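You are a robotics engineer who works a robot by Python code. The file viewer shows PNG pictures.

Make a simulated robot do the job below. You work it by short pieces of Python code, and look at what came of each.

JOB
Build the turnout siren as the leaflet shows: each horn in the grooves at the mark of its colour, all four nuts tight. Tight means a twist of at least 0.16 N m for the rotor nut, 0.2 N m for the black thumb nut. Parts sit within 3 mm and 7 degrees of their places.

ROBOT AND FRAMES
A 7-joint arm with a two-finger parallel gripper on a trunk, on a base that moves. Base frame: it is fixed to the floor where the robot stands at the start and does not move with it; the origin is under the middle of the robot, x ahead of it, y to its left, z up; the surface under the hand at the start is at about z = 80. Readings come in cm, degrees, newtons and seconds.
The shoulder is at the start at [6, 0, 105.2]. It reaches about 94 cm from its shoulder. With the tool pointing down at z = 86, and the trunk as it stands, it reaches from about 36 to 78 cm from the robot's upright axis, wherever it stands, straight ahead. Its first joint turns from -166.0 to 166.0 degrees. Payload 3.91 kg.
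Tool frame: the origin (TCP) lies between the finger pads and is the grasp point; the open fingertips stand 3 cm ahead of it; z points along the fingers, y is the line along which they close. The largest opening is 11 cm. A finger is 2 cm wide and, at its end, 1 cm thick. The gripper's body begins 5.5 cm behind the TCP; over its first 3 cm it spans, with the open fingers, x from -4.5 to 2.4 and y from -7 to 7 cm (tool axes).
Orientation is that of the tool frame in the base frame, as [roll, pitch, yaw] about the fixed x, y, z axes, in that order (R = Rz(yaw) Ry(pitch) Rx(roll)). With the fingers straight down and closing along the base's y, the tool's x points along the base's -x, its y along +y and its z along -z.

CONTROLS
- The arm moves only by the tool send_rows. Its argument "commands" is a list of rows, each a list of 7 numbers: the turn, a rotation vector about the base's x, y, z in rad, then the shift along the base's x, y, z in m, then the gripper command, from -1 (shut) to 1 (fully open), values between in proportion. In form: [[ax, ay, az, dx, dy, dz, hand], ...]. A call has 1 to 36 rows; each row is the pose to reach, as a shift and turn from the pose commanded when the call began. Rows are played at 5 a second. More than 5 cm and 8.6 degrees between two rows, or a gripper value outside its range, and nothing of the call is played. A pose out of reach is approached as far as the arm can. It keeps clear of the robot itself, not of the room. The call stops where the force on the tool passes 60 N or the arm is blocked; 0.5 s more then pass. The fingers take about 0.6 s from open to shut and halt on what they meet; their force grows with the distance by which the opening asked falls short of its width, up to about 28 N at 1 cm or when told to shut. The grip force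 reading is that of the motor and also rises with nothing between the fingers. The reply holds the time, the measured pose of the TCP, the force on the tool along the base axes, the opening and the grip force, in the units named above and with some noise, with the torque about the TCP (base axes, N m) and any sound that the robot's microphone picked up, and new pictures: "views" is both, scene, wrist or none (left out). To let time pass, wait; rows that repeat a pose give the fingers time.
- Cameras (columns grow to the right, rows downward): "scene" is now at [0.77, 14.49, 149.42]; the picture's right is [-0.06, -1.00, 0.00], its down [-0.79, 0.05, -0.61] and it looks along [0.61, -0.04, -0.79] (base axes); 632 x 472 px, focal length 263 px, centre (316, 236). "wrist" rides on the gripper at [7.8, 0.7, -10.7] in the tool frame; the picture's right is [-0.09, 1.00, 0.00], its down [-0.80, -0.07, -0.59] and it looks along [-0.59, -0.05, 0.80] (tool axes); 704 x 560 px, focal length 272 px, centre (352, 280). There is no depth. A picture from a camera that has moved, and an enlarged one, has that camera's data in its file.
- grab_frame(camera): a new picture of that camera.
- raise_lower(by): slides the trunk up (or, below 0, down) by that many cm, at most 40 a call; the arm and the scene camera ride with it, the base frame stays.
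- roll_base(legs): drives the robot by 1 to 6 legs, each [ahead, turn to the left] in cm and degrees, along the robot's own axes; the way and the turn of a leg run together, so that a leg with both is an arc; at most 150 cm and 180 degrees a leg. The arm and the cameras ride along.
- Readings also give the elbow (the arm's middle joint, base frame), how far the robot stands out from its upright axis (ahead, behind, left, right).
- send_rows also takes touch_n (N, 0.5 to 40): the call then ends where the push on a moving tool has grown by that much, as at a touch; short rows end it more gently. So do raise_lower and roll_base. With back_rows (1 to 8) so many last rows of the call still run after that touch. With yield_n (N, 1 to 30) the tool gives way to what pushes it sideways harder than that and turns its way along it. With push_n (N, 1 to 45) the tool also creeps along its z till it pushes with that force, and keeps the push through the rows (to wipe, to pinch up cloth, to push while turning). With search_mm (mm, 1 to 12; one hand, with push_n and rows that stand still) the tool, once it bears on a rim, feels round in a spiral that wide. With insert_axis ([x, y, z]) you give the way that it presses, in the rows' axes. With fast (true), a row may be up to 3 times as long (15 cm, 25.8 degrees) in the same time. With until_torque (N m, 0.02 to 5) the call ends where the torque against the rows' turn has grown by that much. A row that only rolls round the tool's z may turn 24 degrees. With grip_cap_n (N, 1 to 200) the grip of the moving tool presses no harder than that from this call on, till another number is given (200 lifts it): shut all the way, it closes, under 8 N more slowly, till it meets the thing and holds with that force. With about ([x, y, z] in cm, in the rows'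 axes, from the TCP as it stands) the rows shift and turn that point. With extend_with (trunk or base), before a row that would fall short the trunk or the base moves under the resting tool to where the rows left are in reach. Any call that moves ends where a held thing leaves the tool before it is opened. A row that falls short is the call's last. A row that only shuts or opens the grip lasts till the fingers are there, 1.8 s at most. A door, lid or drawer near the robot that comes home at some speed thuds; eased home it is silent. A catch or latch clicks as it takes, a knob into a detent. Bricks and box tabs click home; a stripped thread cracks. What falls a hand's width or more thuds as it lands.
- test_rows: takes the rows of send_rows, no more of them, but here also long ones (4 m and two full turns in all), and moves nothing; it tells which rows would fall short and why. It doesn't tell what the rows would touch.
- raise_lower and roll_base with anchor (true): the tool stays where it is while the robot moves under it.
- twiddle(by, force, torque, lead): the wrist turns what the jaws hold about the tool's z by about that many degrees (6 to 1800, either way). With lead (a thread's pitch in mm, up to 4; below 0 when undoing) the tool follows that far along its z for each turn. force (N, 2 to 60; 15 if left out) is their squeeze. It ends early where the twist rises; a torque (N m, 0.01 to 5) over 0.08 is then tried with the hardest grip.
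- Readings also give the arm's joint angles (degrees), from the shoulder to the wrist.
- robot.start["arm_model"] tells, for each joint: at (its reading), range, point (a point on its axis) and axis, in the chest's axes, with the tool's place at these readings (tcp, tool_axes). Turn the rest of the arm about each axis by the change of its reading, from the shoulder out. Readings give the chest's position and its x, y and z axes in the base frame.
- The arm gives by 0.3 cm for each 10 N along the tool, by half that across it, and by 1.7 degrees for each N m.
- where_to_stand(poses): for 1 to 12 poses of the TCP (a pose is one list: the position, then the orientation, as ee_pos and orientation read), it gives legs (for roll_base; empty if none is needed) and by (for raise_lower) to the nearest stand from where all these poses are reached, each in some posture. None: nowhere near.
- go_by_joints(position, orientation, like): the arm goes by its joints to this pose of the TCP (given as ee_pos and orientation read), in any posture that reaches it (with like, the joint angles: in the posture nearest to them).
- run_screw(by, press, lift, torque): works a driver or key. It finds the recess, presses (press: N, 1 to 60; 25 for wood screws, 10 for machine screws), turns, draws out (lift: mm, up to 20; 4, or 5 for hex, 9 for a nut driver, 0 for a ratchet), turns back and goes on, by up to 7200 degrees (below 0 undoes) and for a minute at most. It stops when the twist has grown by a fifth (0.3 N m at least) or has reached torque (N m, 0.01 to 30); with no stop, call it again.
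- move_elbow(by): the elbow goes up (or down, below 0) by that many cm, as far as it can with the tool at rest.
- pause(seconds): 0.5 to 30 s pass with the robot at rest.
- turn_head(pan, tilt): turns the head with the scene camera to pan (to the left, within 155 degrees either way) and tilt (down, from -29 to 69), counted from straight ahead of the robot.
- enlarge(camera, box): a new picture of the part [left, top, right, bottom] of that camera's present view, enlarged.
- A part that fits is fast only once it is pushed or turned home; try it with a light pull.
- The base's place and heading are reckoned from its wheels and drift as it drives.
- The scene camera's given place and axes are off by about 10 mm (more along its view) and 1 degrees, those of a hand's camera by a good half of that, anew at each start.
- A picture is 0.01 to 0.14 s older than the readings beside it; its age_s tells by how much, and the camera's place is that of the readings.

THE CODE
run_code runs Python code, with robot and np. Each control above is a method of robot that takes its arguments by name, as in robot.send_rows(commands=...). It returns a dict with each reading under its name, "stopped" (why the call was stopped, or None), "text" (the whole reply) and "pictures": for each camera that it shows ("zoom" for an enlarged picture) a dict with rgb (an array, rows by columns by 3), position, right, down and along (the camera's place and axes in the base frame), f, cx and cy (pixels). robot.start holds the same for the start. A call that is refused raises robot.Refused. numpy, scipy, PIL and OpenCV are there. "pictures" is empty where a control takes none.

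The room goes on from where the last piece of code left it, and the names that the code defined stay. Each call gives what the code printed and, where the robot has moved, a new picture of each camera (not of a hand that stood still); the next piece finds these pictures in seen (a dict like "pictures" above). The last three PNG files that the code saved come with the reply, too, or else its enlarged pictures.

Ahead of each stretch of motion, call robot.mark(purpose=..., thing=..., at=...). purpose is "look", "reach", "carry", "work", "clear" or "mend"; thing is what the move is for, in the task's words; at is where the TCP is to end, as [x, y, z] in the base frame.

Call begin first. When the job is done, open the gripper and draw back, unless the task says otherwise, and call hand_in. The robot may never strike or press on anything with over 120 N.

Request:
begin()

```text
The code runs in /workdir/runs/start0.
time: 0.0
ee_pos: [47.53, -6.87, 110.48]
orientation: [179.9, 0.0, 180.0]
wrist_force: [-0.5, -0.2, -0.4]
wrist_torque: [-0.01, -0.01, 0.02]
opening: 11.01
finger_force: 0.3
joint angles: [-5.7, 7.9, -16.5, 107.3, 2.5, 65.1, -11.6]
elbow: [14.84, -0.17, 142.33]
trunk travel left (down, up): [-49.7, 11.3]
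robot x, y, heading: [-0.49, 0.13, 0.1]
stands out: [52.4, 25.0, 25.8, 25.8]
chest position: [-0.01, -0.06, 105.22]
chest axes: [[1.0, 0.0, 0.0], [0.0, 1.0, -0.0001], [0.0, 0.0001, 1.0]]
head pan, tilt: [-3.5, 52.1]
at 0 s; pictures: scene, wrist
```

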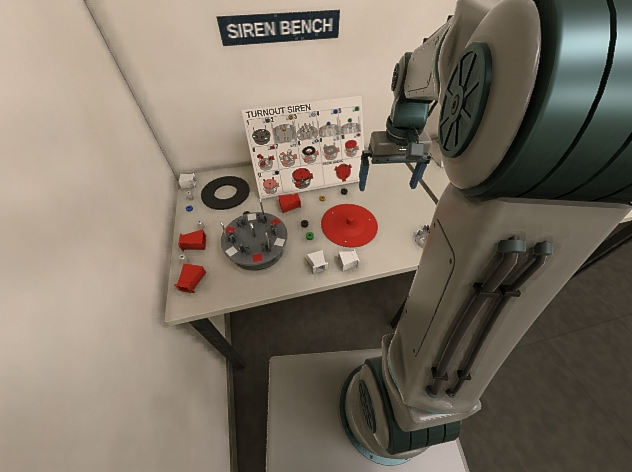

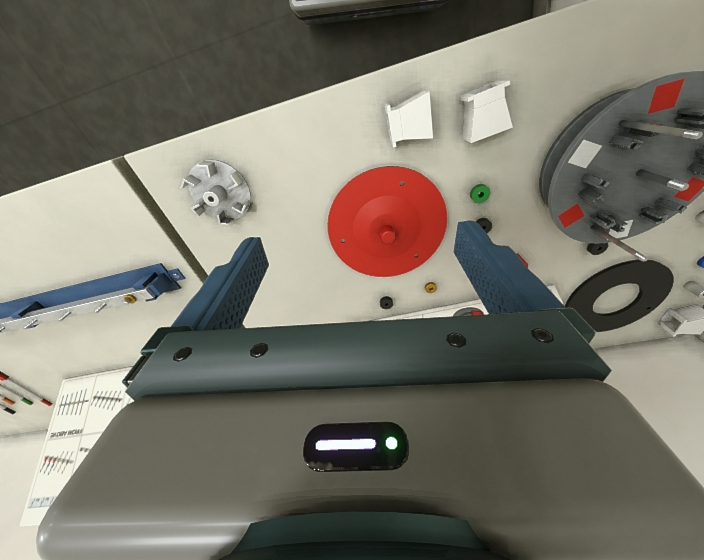

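```python
from PIL import Image
def save(p,name,scale=1):
    im=Image.fromarray(p['rgb'] if isinstance(p,dict) else p)
    if scale!=1: im=im.resize((int(im.width*scale),int(im.height*scale)),Image.LANCZOS)
    im.save(name)
r=robot.enlarge(camera='scene',box=[235,92,370,200]); z1=r['pictures']['zoom']; save(z1,'z1.png'); print(r['text'])
r=robot.enlarge(camera='scene',box=[165,160,305,300]); z2=r['pictures']['zoom']; save(z2,'z2.png')
r=robot.enlarge(camera='scene',box=[280,170,440,290]); z3=r['pictures']['zoom']; save(z3,'z3.png')
print({k:v for k,v in z1.items() if k!='rgb'}, z1['rgb'].shape)
print(robot.start.keys()); print(robot.start['arm_model'])
```

```text
4.37 times; it has an f, cx and cy of its own
{'position': array([  0.77,  14.49, 149.42]), 'right': array([-6.170e-02, -9.981e-01,  1.000e-04]), 'down': array([-0.7881,  0.0487, -0.6136]), 'along': array([ 0.6125, -0.0379, -0.7896]), 'f': 1149.7, 'cx': 375.0, 'cy': 629.3, 'age_s': 0.042} (472, 632, 3)
dict_keys(['stopped', 'text', 'time', 'ee_pos', 'orientation', 'wrist_force', 'wrist_torque', 'opening', 'finger_force', 'joint angles', 'elbow', 'trunk travel left (down, up)', 'robot x, y, heading', 'stands out', 'chest position', 'chest axes', 'head pan, tilt', 'pictures', 'arm_model'])
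{'at': [-5.73, 7.89, -16.46, 107.33, 2.46, 65.12, -11.62], 'range': [[-164.0, 164.0], [-84.0, 118.0], [-147.0, 147.0], [2.0, 147.0], [-164.0, 164.0], [-115.0, 115.0], [-172.0, 172.0]], 'point': [[6.0, -0.01, -15.99], [6.0, -0.01, 0.01], [7.55, 0.15, 11.3], [14.87, -0.2, 37.15], [26.41, -2.4, 35.86], [47.56, -6.75, 25.85], [47.56, -6.75, 18.85]], 'axis': [[0.0, 0.0001, -1.0], [-0.0998, 0.995, 0.0001], [0.1366, 0.0136, 0.9905], [0.1836, 0.9822, -0.0389], [0.8886, -0.1827, -0.4208], [0.2015, 0.9795, 0.0001], [0.0, 0.0001, -1.0]], 'slides': [False, False, False, False, False, False, False], 'tcp': [47.56, -6.75, 5.35], 'tool_axes': [[-1.0, 0.0, 0.0], [0.0, 1.0, 0.0001], [0.0, 0.0001, -1.0]]}
at 0 s; pictures: z1.png, z2.png, z3.png
```

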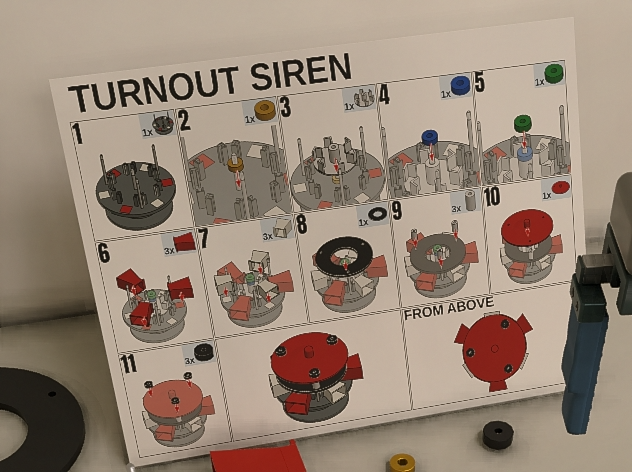

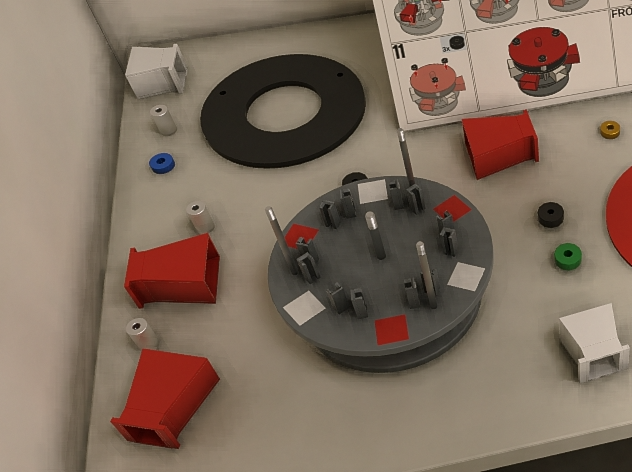

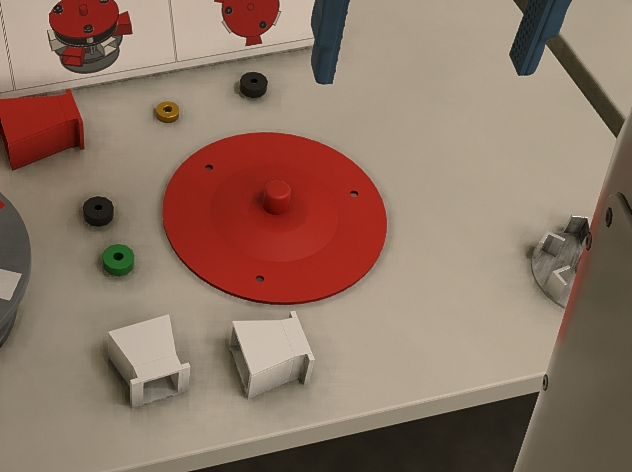

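```python
def zoom(cam,box,name,scale=1.6):
    r=robot.enlarge(camera=cam,box=box); z=r['pictures']['zoom']; save(z,name,scale); return z
zoom('scene',[245,110,305,150],'z1.png',2)
zoom('scene',[300,103,366,147],'z2.png',2)
zoom('scene',[248,138,315,175],'z3.png',2)
```

```text
at 0 s; pictures: z1.png, z2.png, z3.png
```

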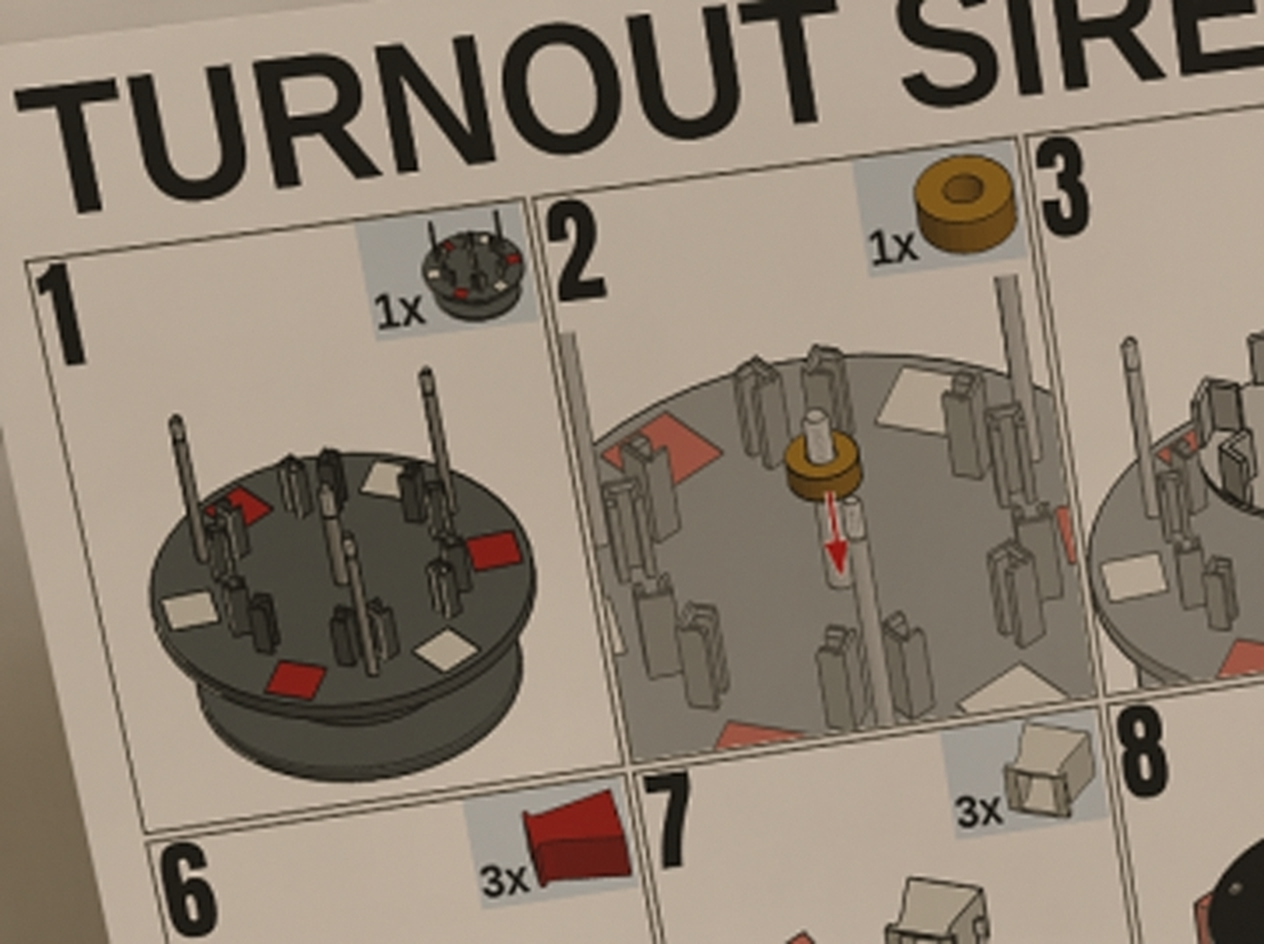

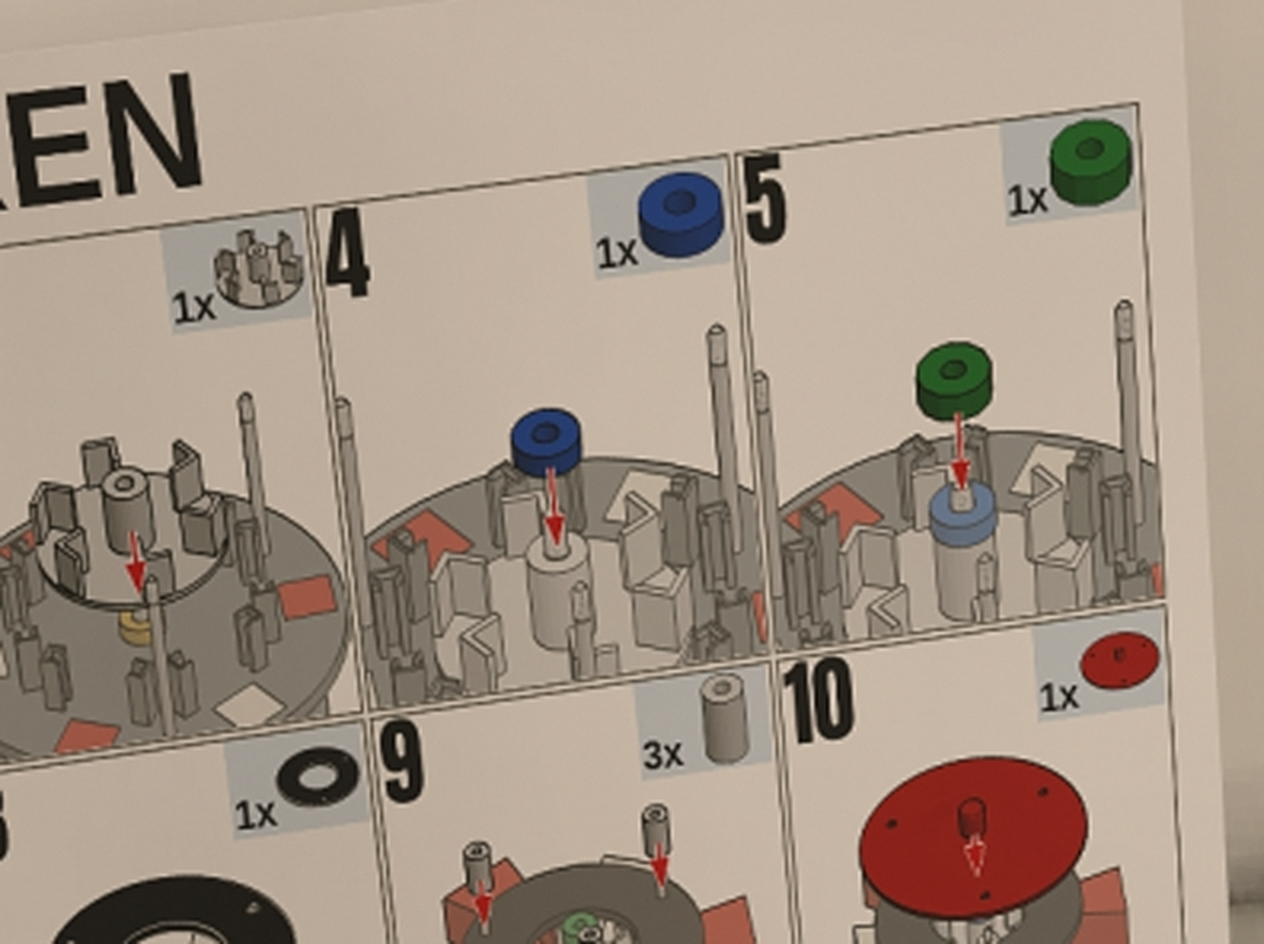

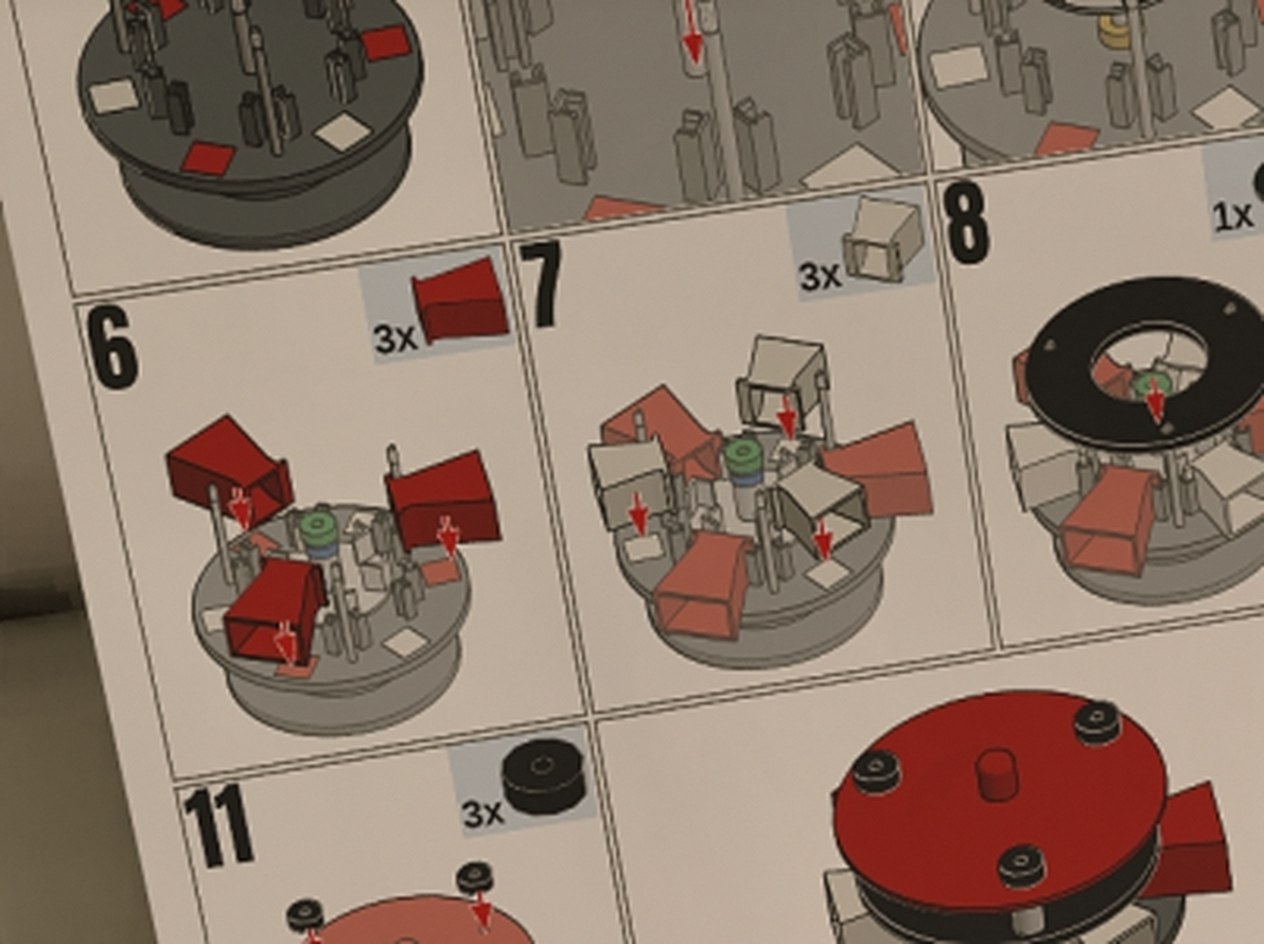

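```python
zoom('scene',[300,130,366,170],'z1.png',2)
zoom('scene',[253,160,323,203],'z2.png',2)
zoom('scene',[315,153,366,193],'z3.png',2)
```

```text
at 0 s; pictures: z1.png, z2.png, z3.png
```

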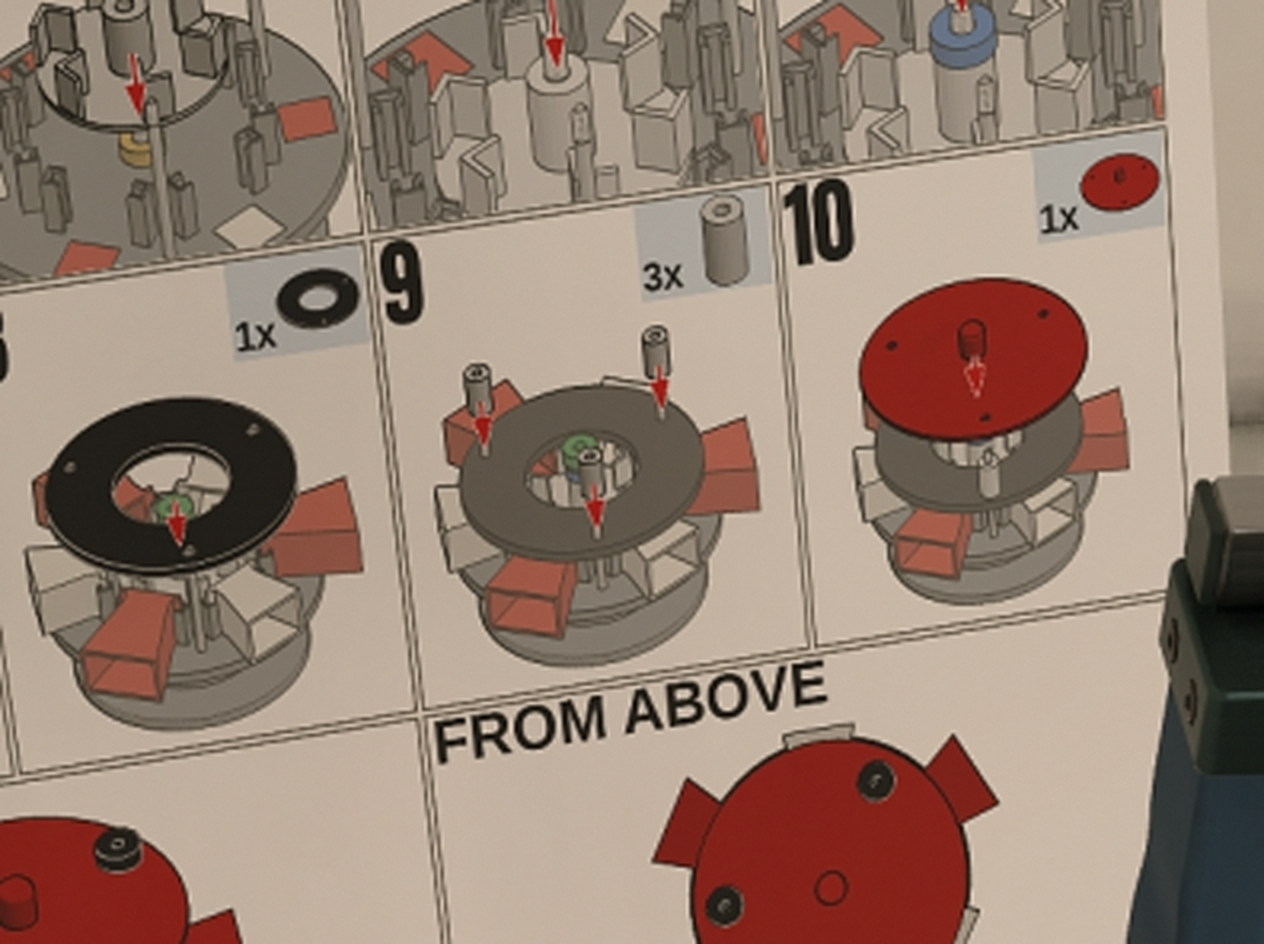

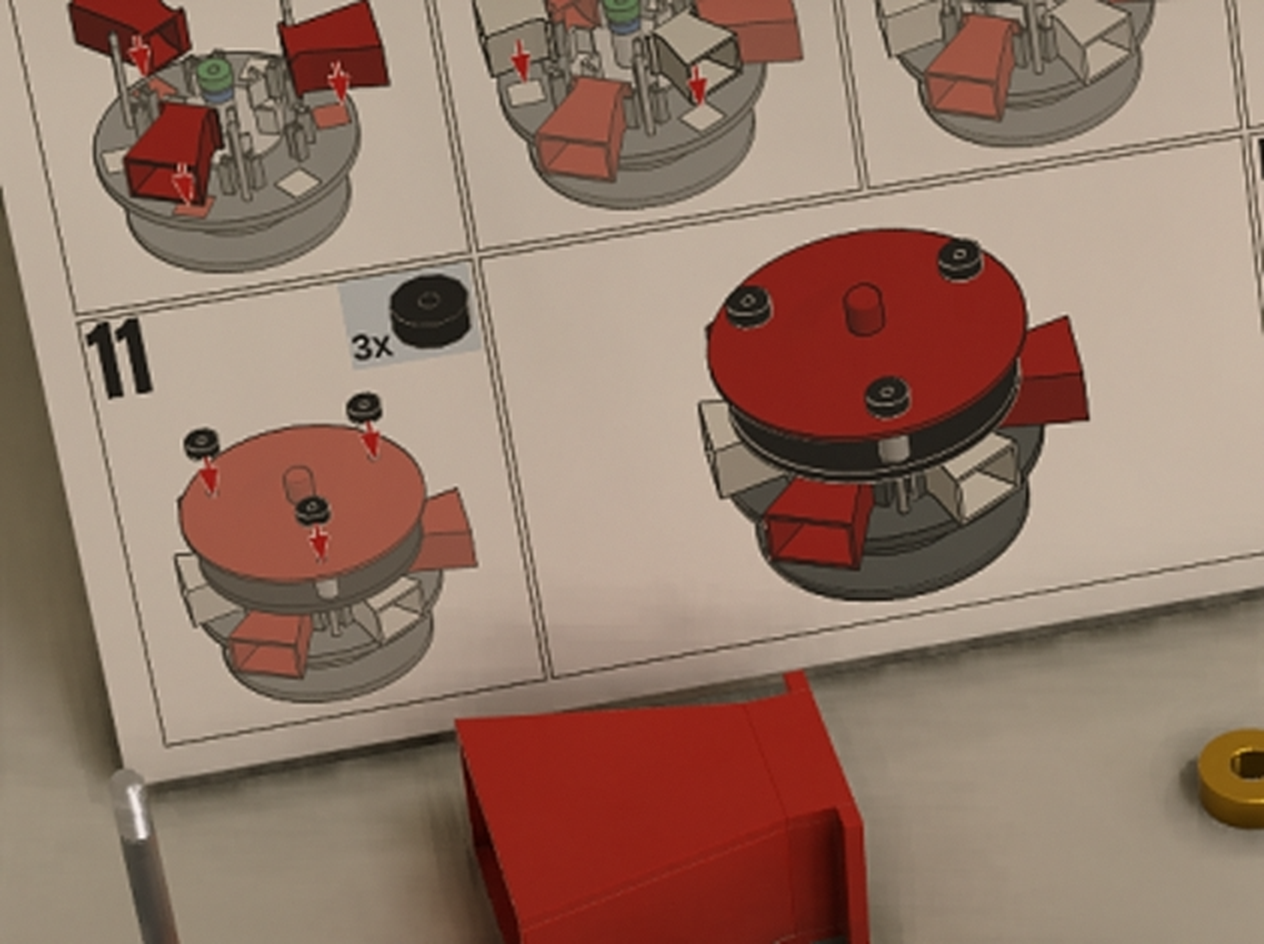

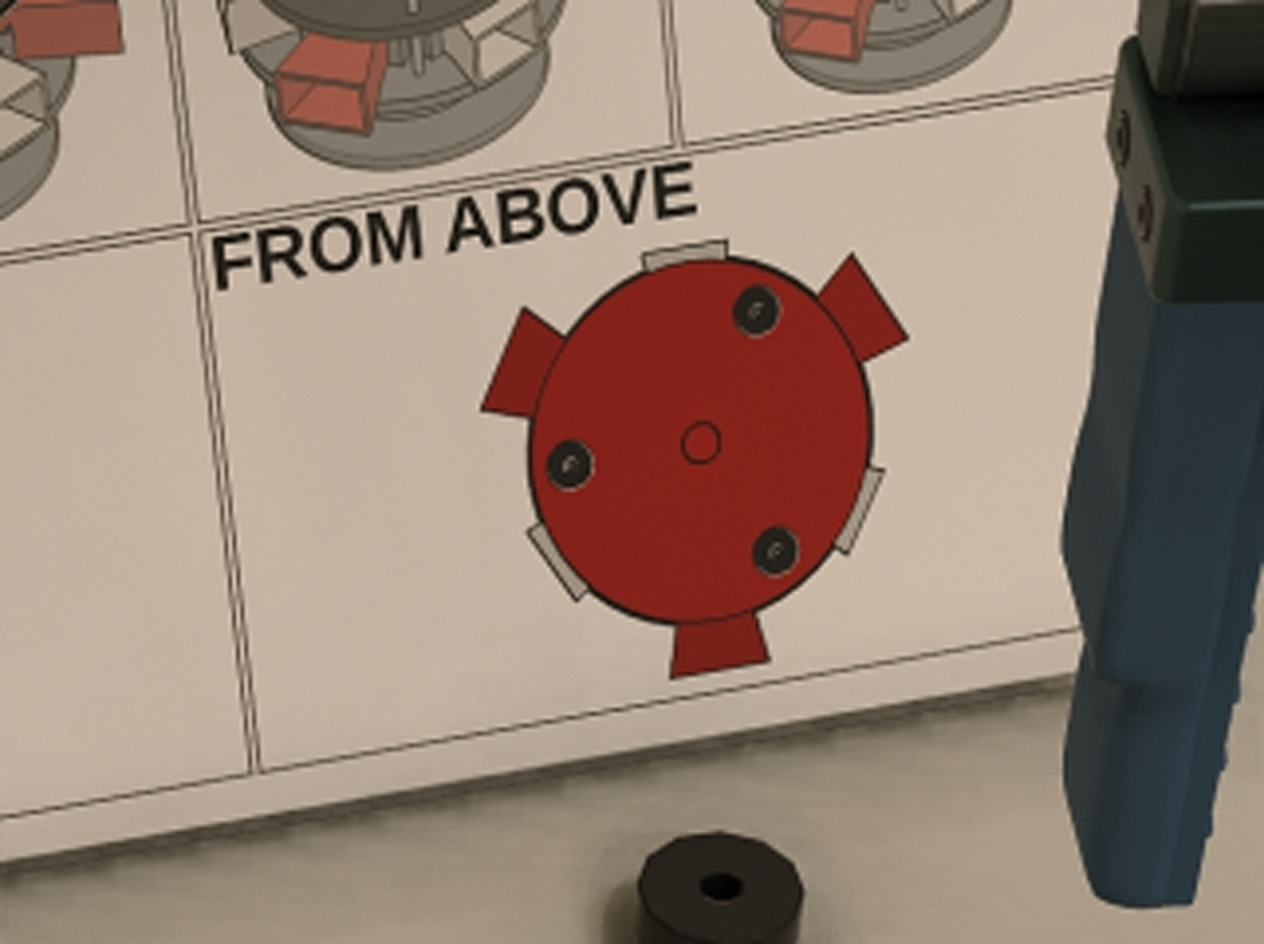

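```python
Z={}
Z['s_base']=zoom('scene',[212,184,300,272],'z1.png',2)
Z['w_base']=zoom('wrist',[525,60,704,270],'z2.png',2)
Z['w_rotor']=zoom('wrist',[160,140,280,240],'z3.png',2)
for k in Z: print(k,{kk:v for kk,v in Z[k].items() if kk!='rgb'},Z[k]['rgb'].shape)
S0=robot.start['pictures']['scene'];W0=robot.start['pictures']['wrist']
print({kk:v for kk,v in W0.items() if kk!='rgb'})
```

```text
s_base {'position': array([  0.77,  14.49, 149.42]), 'right': array([-6.170e-02, -9.981e-01,  1.000e-04]), 'down': array([-0.7881,  0.0487, -0.6136]), 'along': array([ 0.6125, -0.0379, -0.7896]), 'f': 1411.0, 'cx': 637.8, 'cy': 278.9, 'age_s': 0.042} (472, 632, 3)
w_base {'position': array([ 39.89,  -5.89, 121.19]), 'right': array([ 0.0883,  0.9961, -0.0021]), 'down': array([ 0.8011, -0.0698,  0.5945]), 'along': array([ 0.592 , -0.0541, -0.8041]), 'f': 725.2, 'cx': -234.7, 'cy': 586.7, 'age_s': 0.04} (560, 704, 3)
w_rotor {'position': array([ 39.89,  -5.89, 121.19]), 'right': array([ 0.0883,  0.9961, -0.0021]), 'down': array([ 0.8011, -0.0698,  0.5945]), 'along': array([ 0.592 , -0.0541, -0.8041]), 'f': 1522.9, 'cx': 1091.2, 'cy': 784.0, 'age_s': 0.04} (560, 704, 3)
{'position': array([ 39.89,  -5.89, 121.19]), 'right': array([ 0.0883,  0.9961, -0.0021]), 'down': array([ 0.8011, -0.0698,  0.5945]), 'along': array([ 0.592 , -0.0541, -0.8041]), 'f': 272.0, 'cx': 352.0, 'cy': 280.0, 'age_s': 0.04}
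at 0 s; pictures: z1.png, z2.png, z3.png
```

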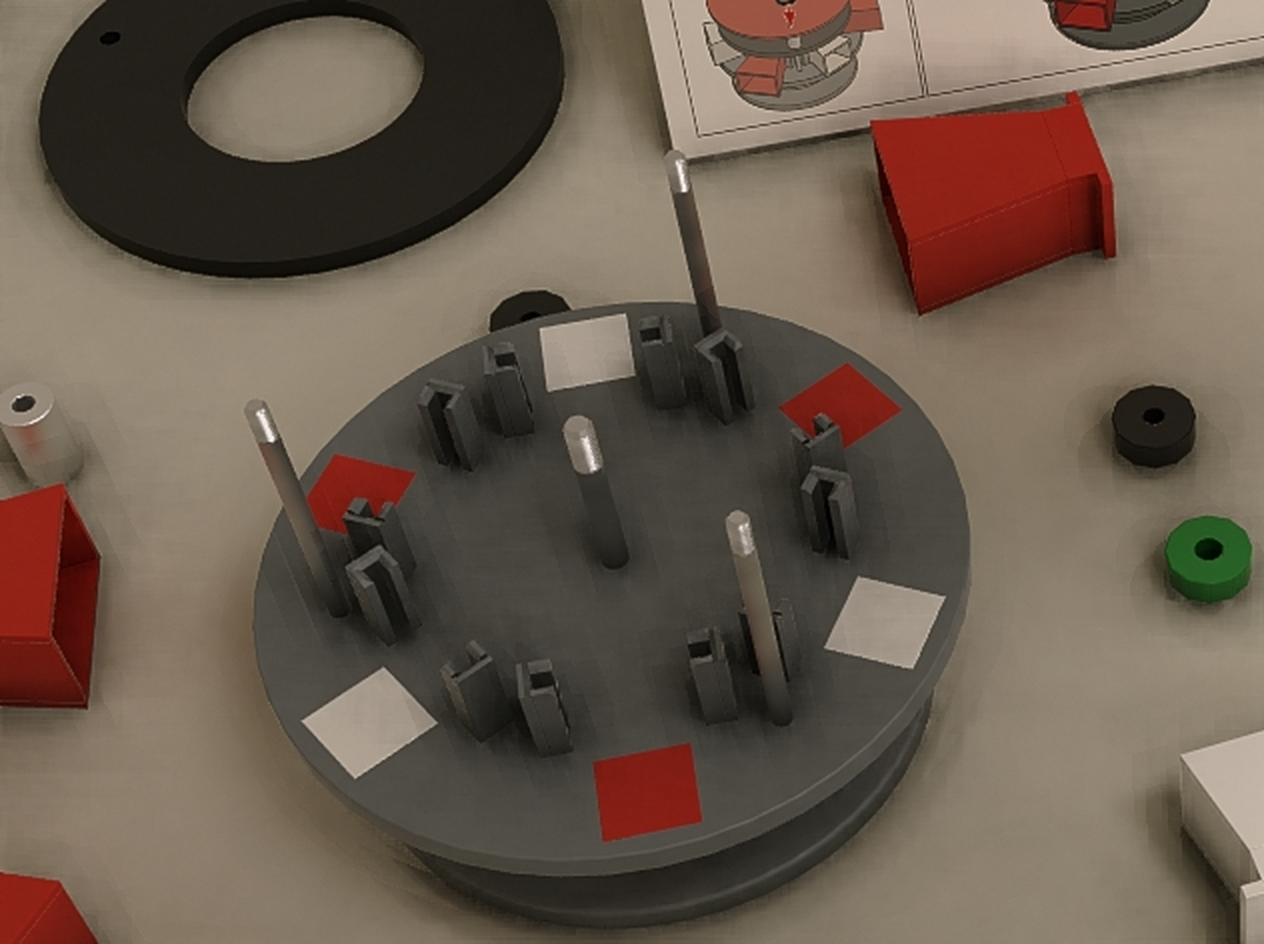

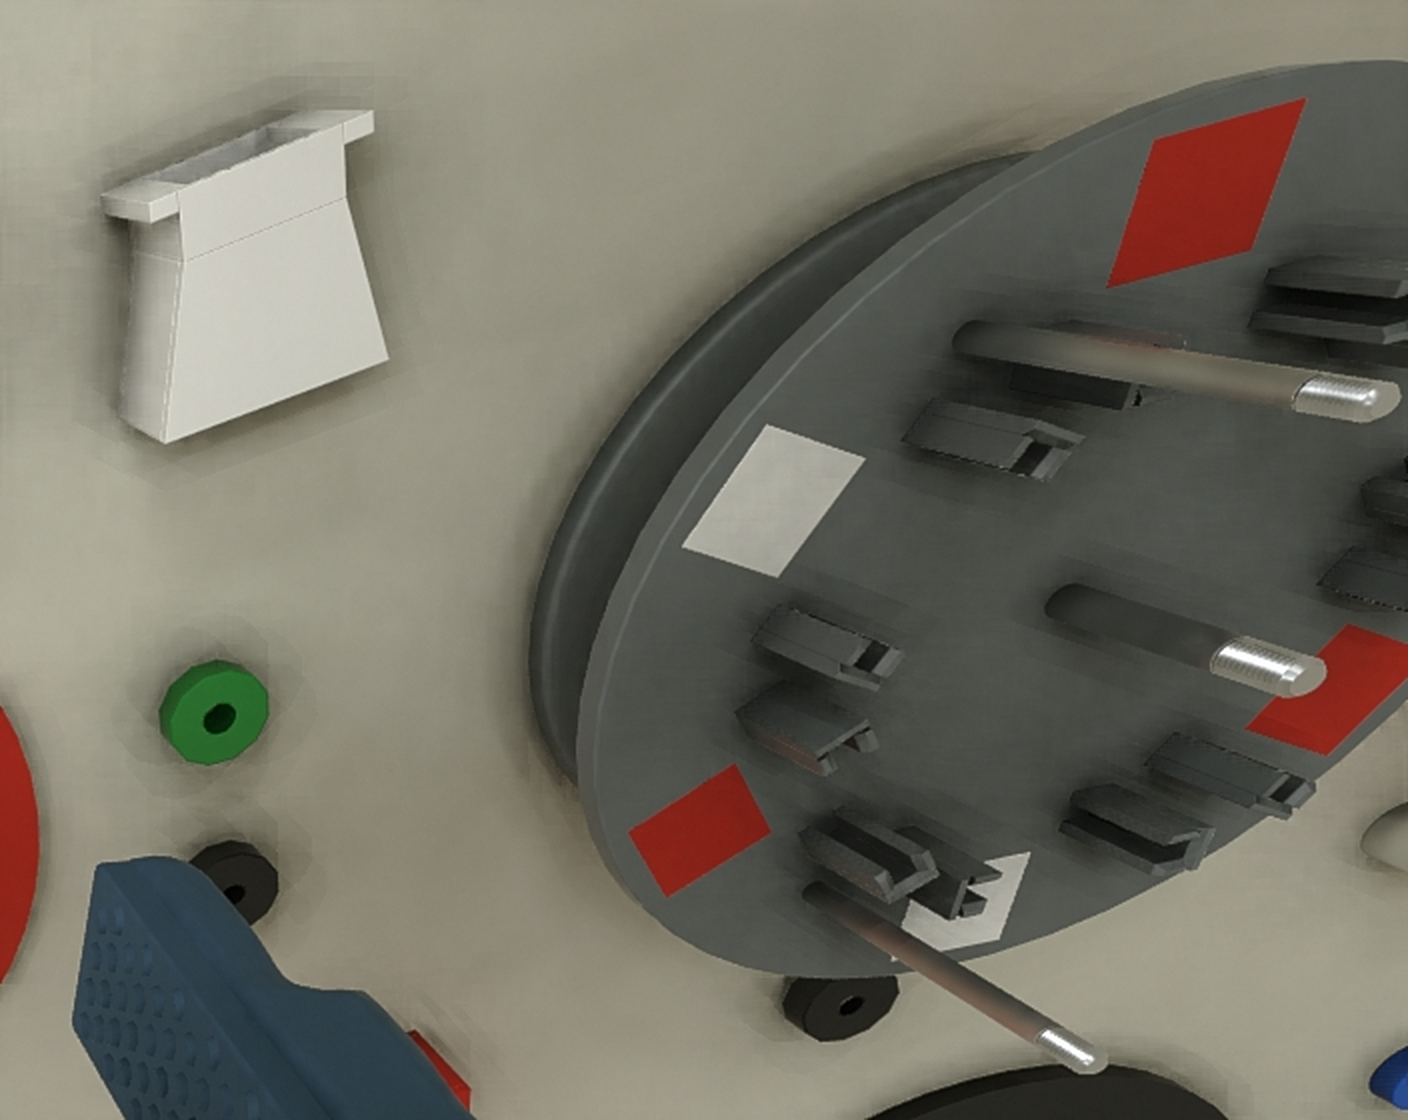

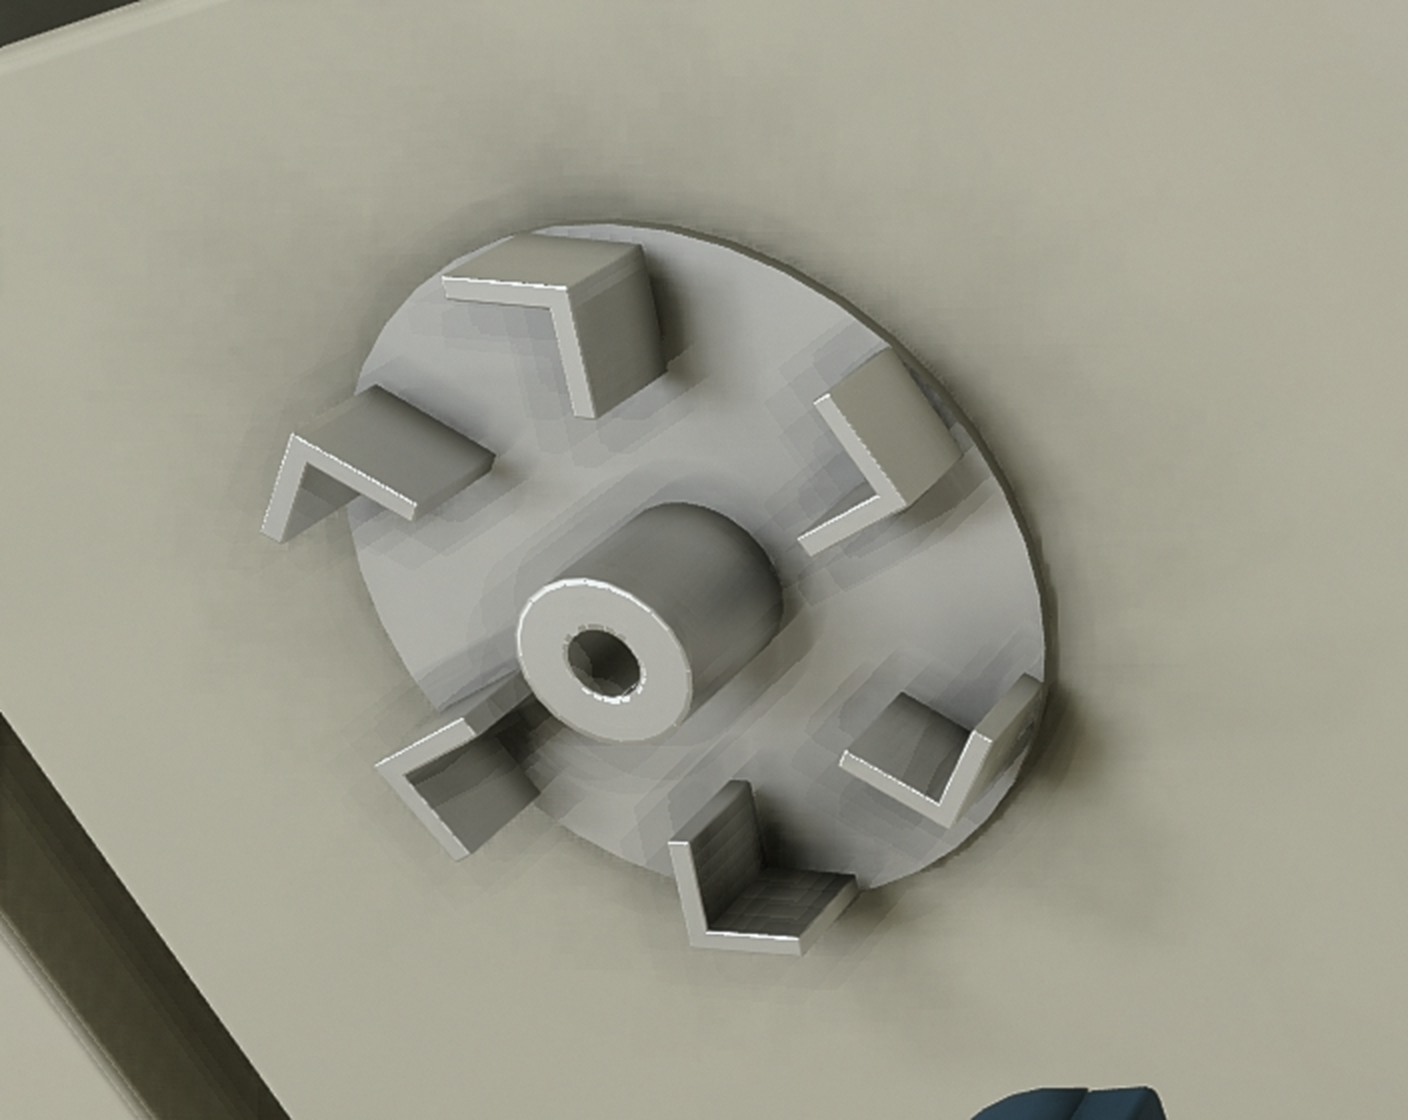

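```python
Z['s_left']=zoom('scene',[168,165,258,232],'z1.png',2)
Z['s_left2']=zoom('scene',[160,212,250,300],'z2.png',2)
Z['s_mid']=zoom('scene',[272,182,382,277],'z3.png',2)
```

```text
at 0 s; pictures: z1.png, z2.png, z3.png
```

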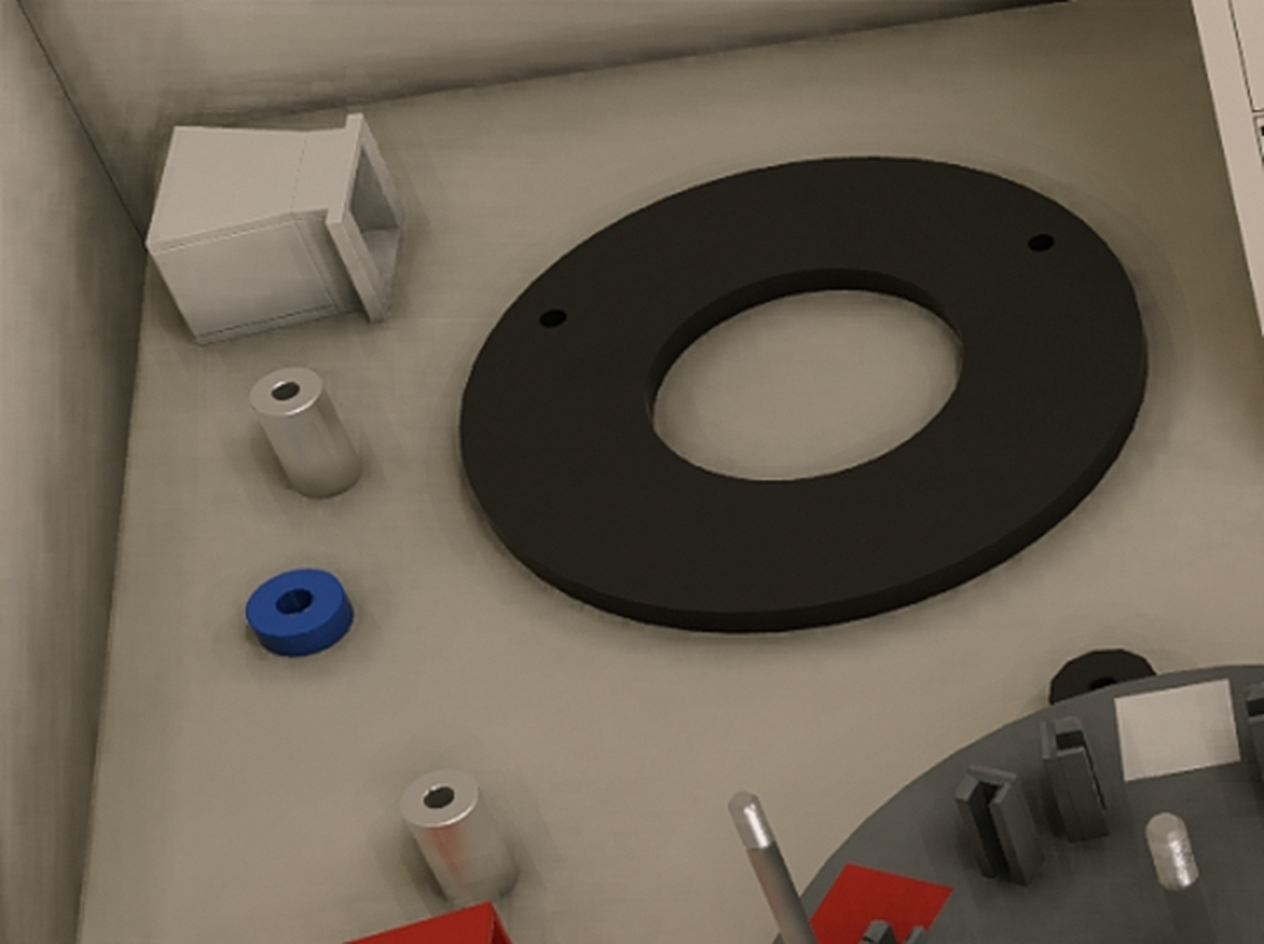

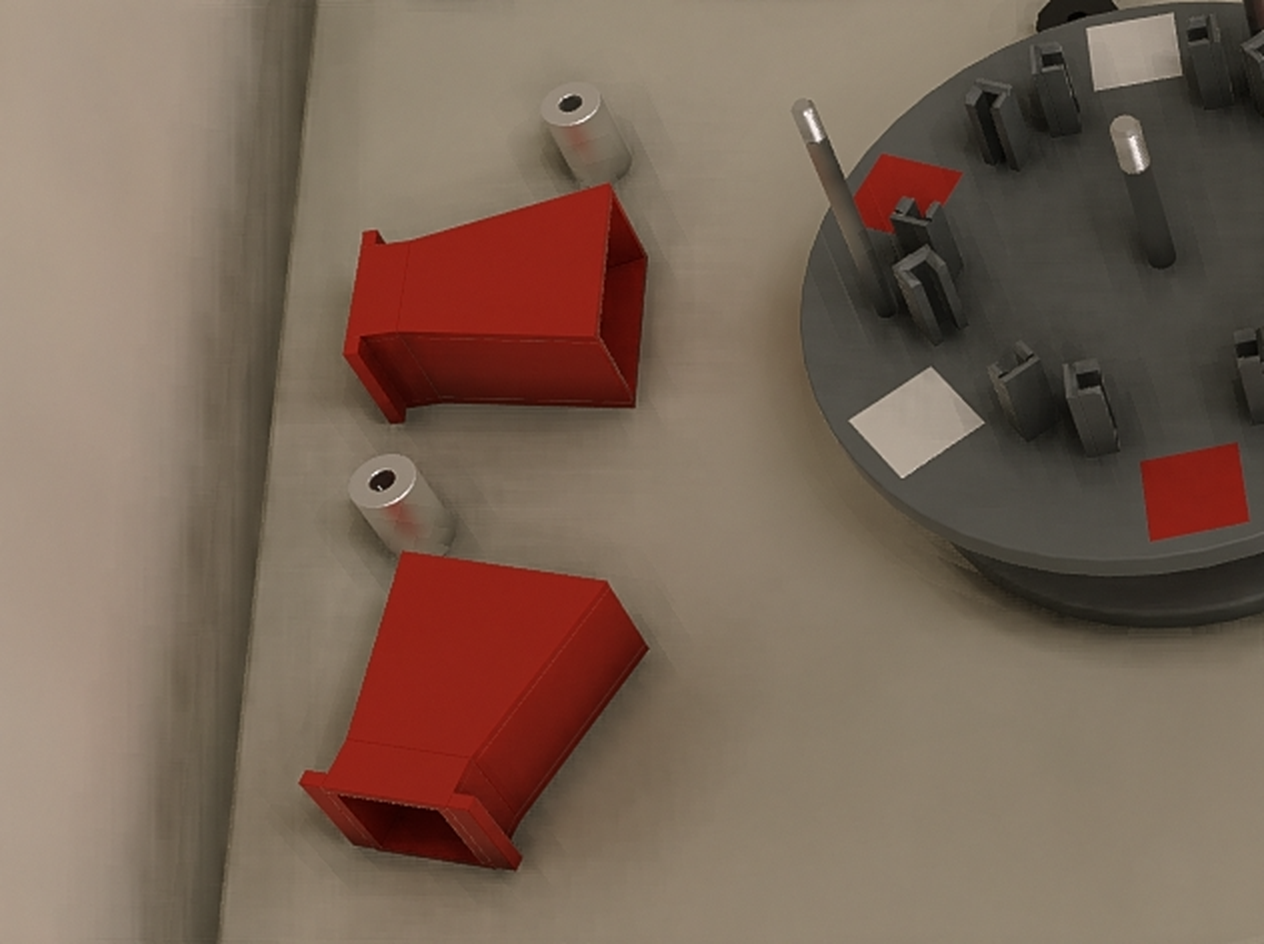

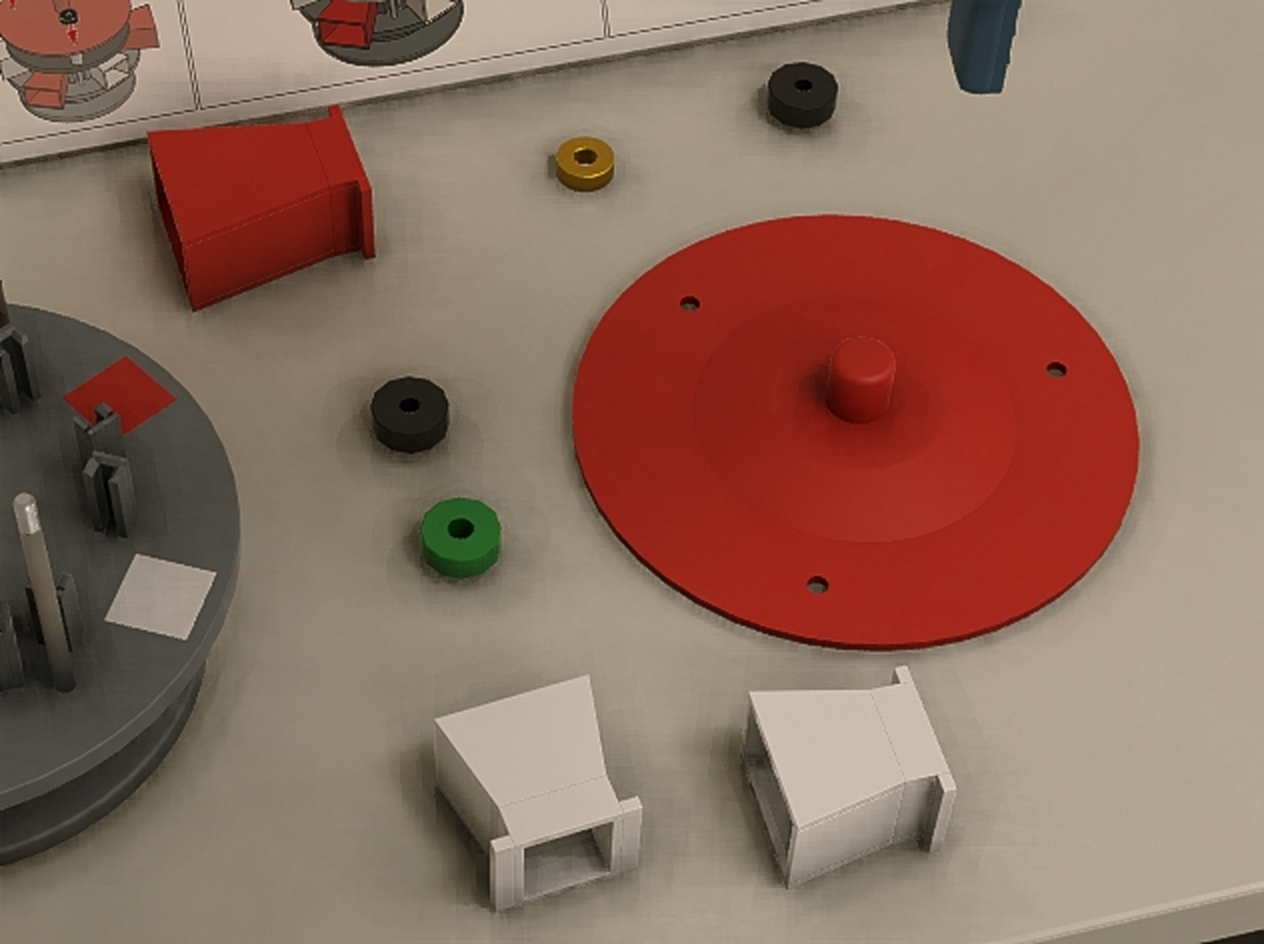

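```python
Z['w_lid']=zoom('wrist',[320,155,515,320],'z1.png',2)
Z['w_wh']=zoom('wrist',[375,60,525,170],'z2.png',2)
Z['w_ring']=zoom('wrist',[554,225,704,350],'z3.png',2)
```

```text
at 0 s; pictures: z1.png, z2.png, z3.png
```

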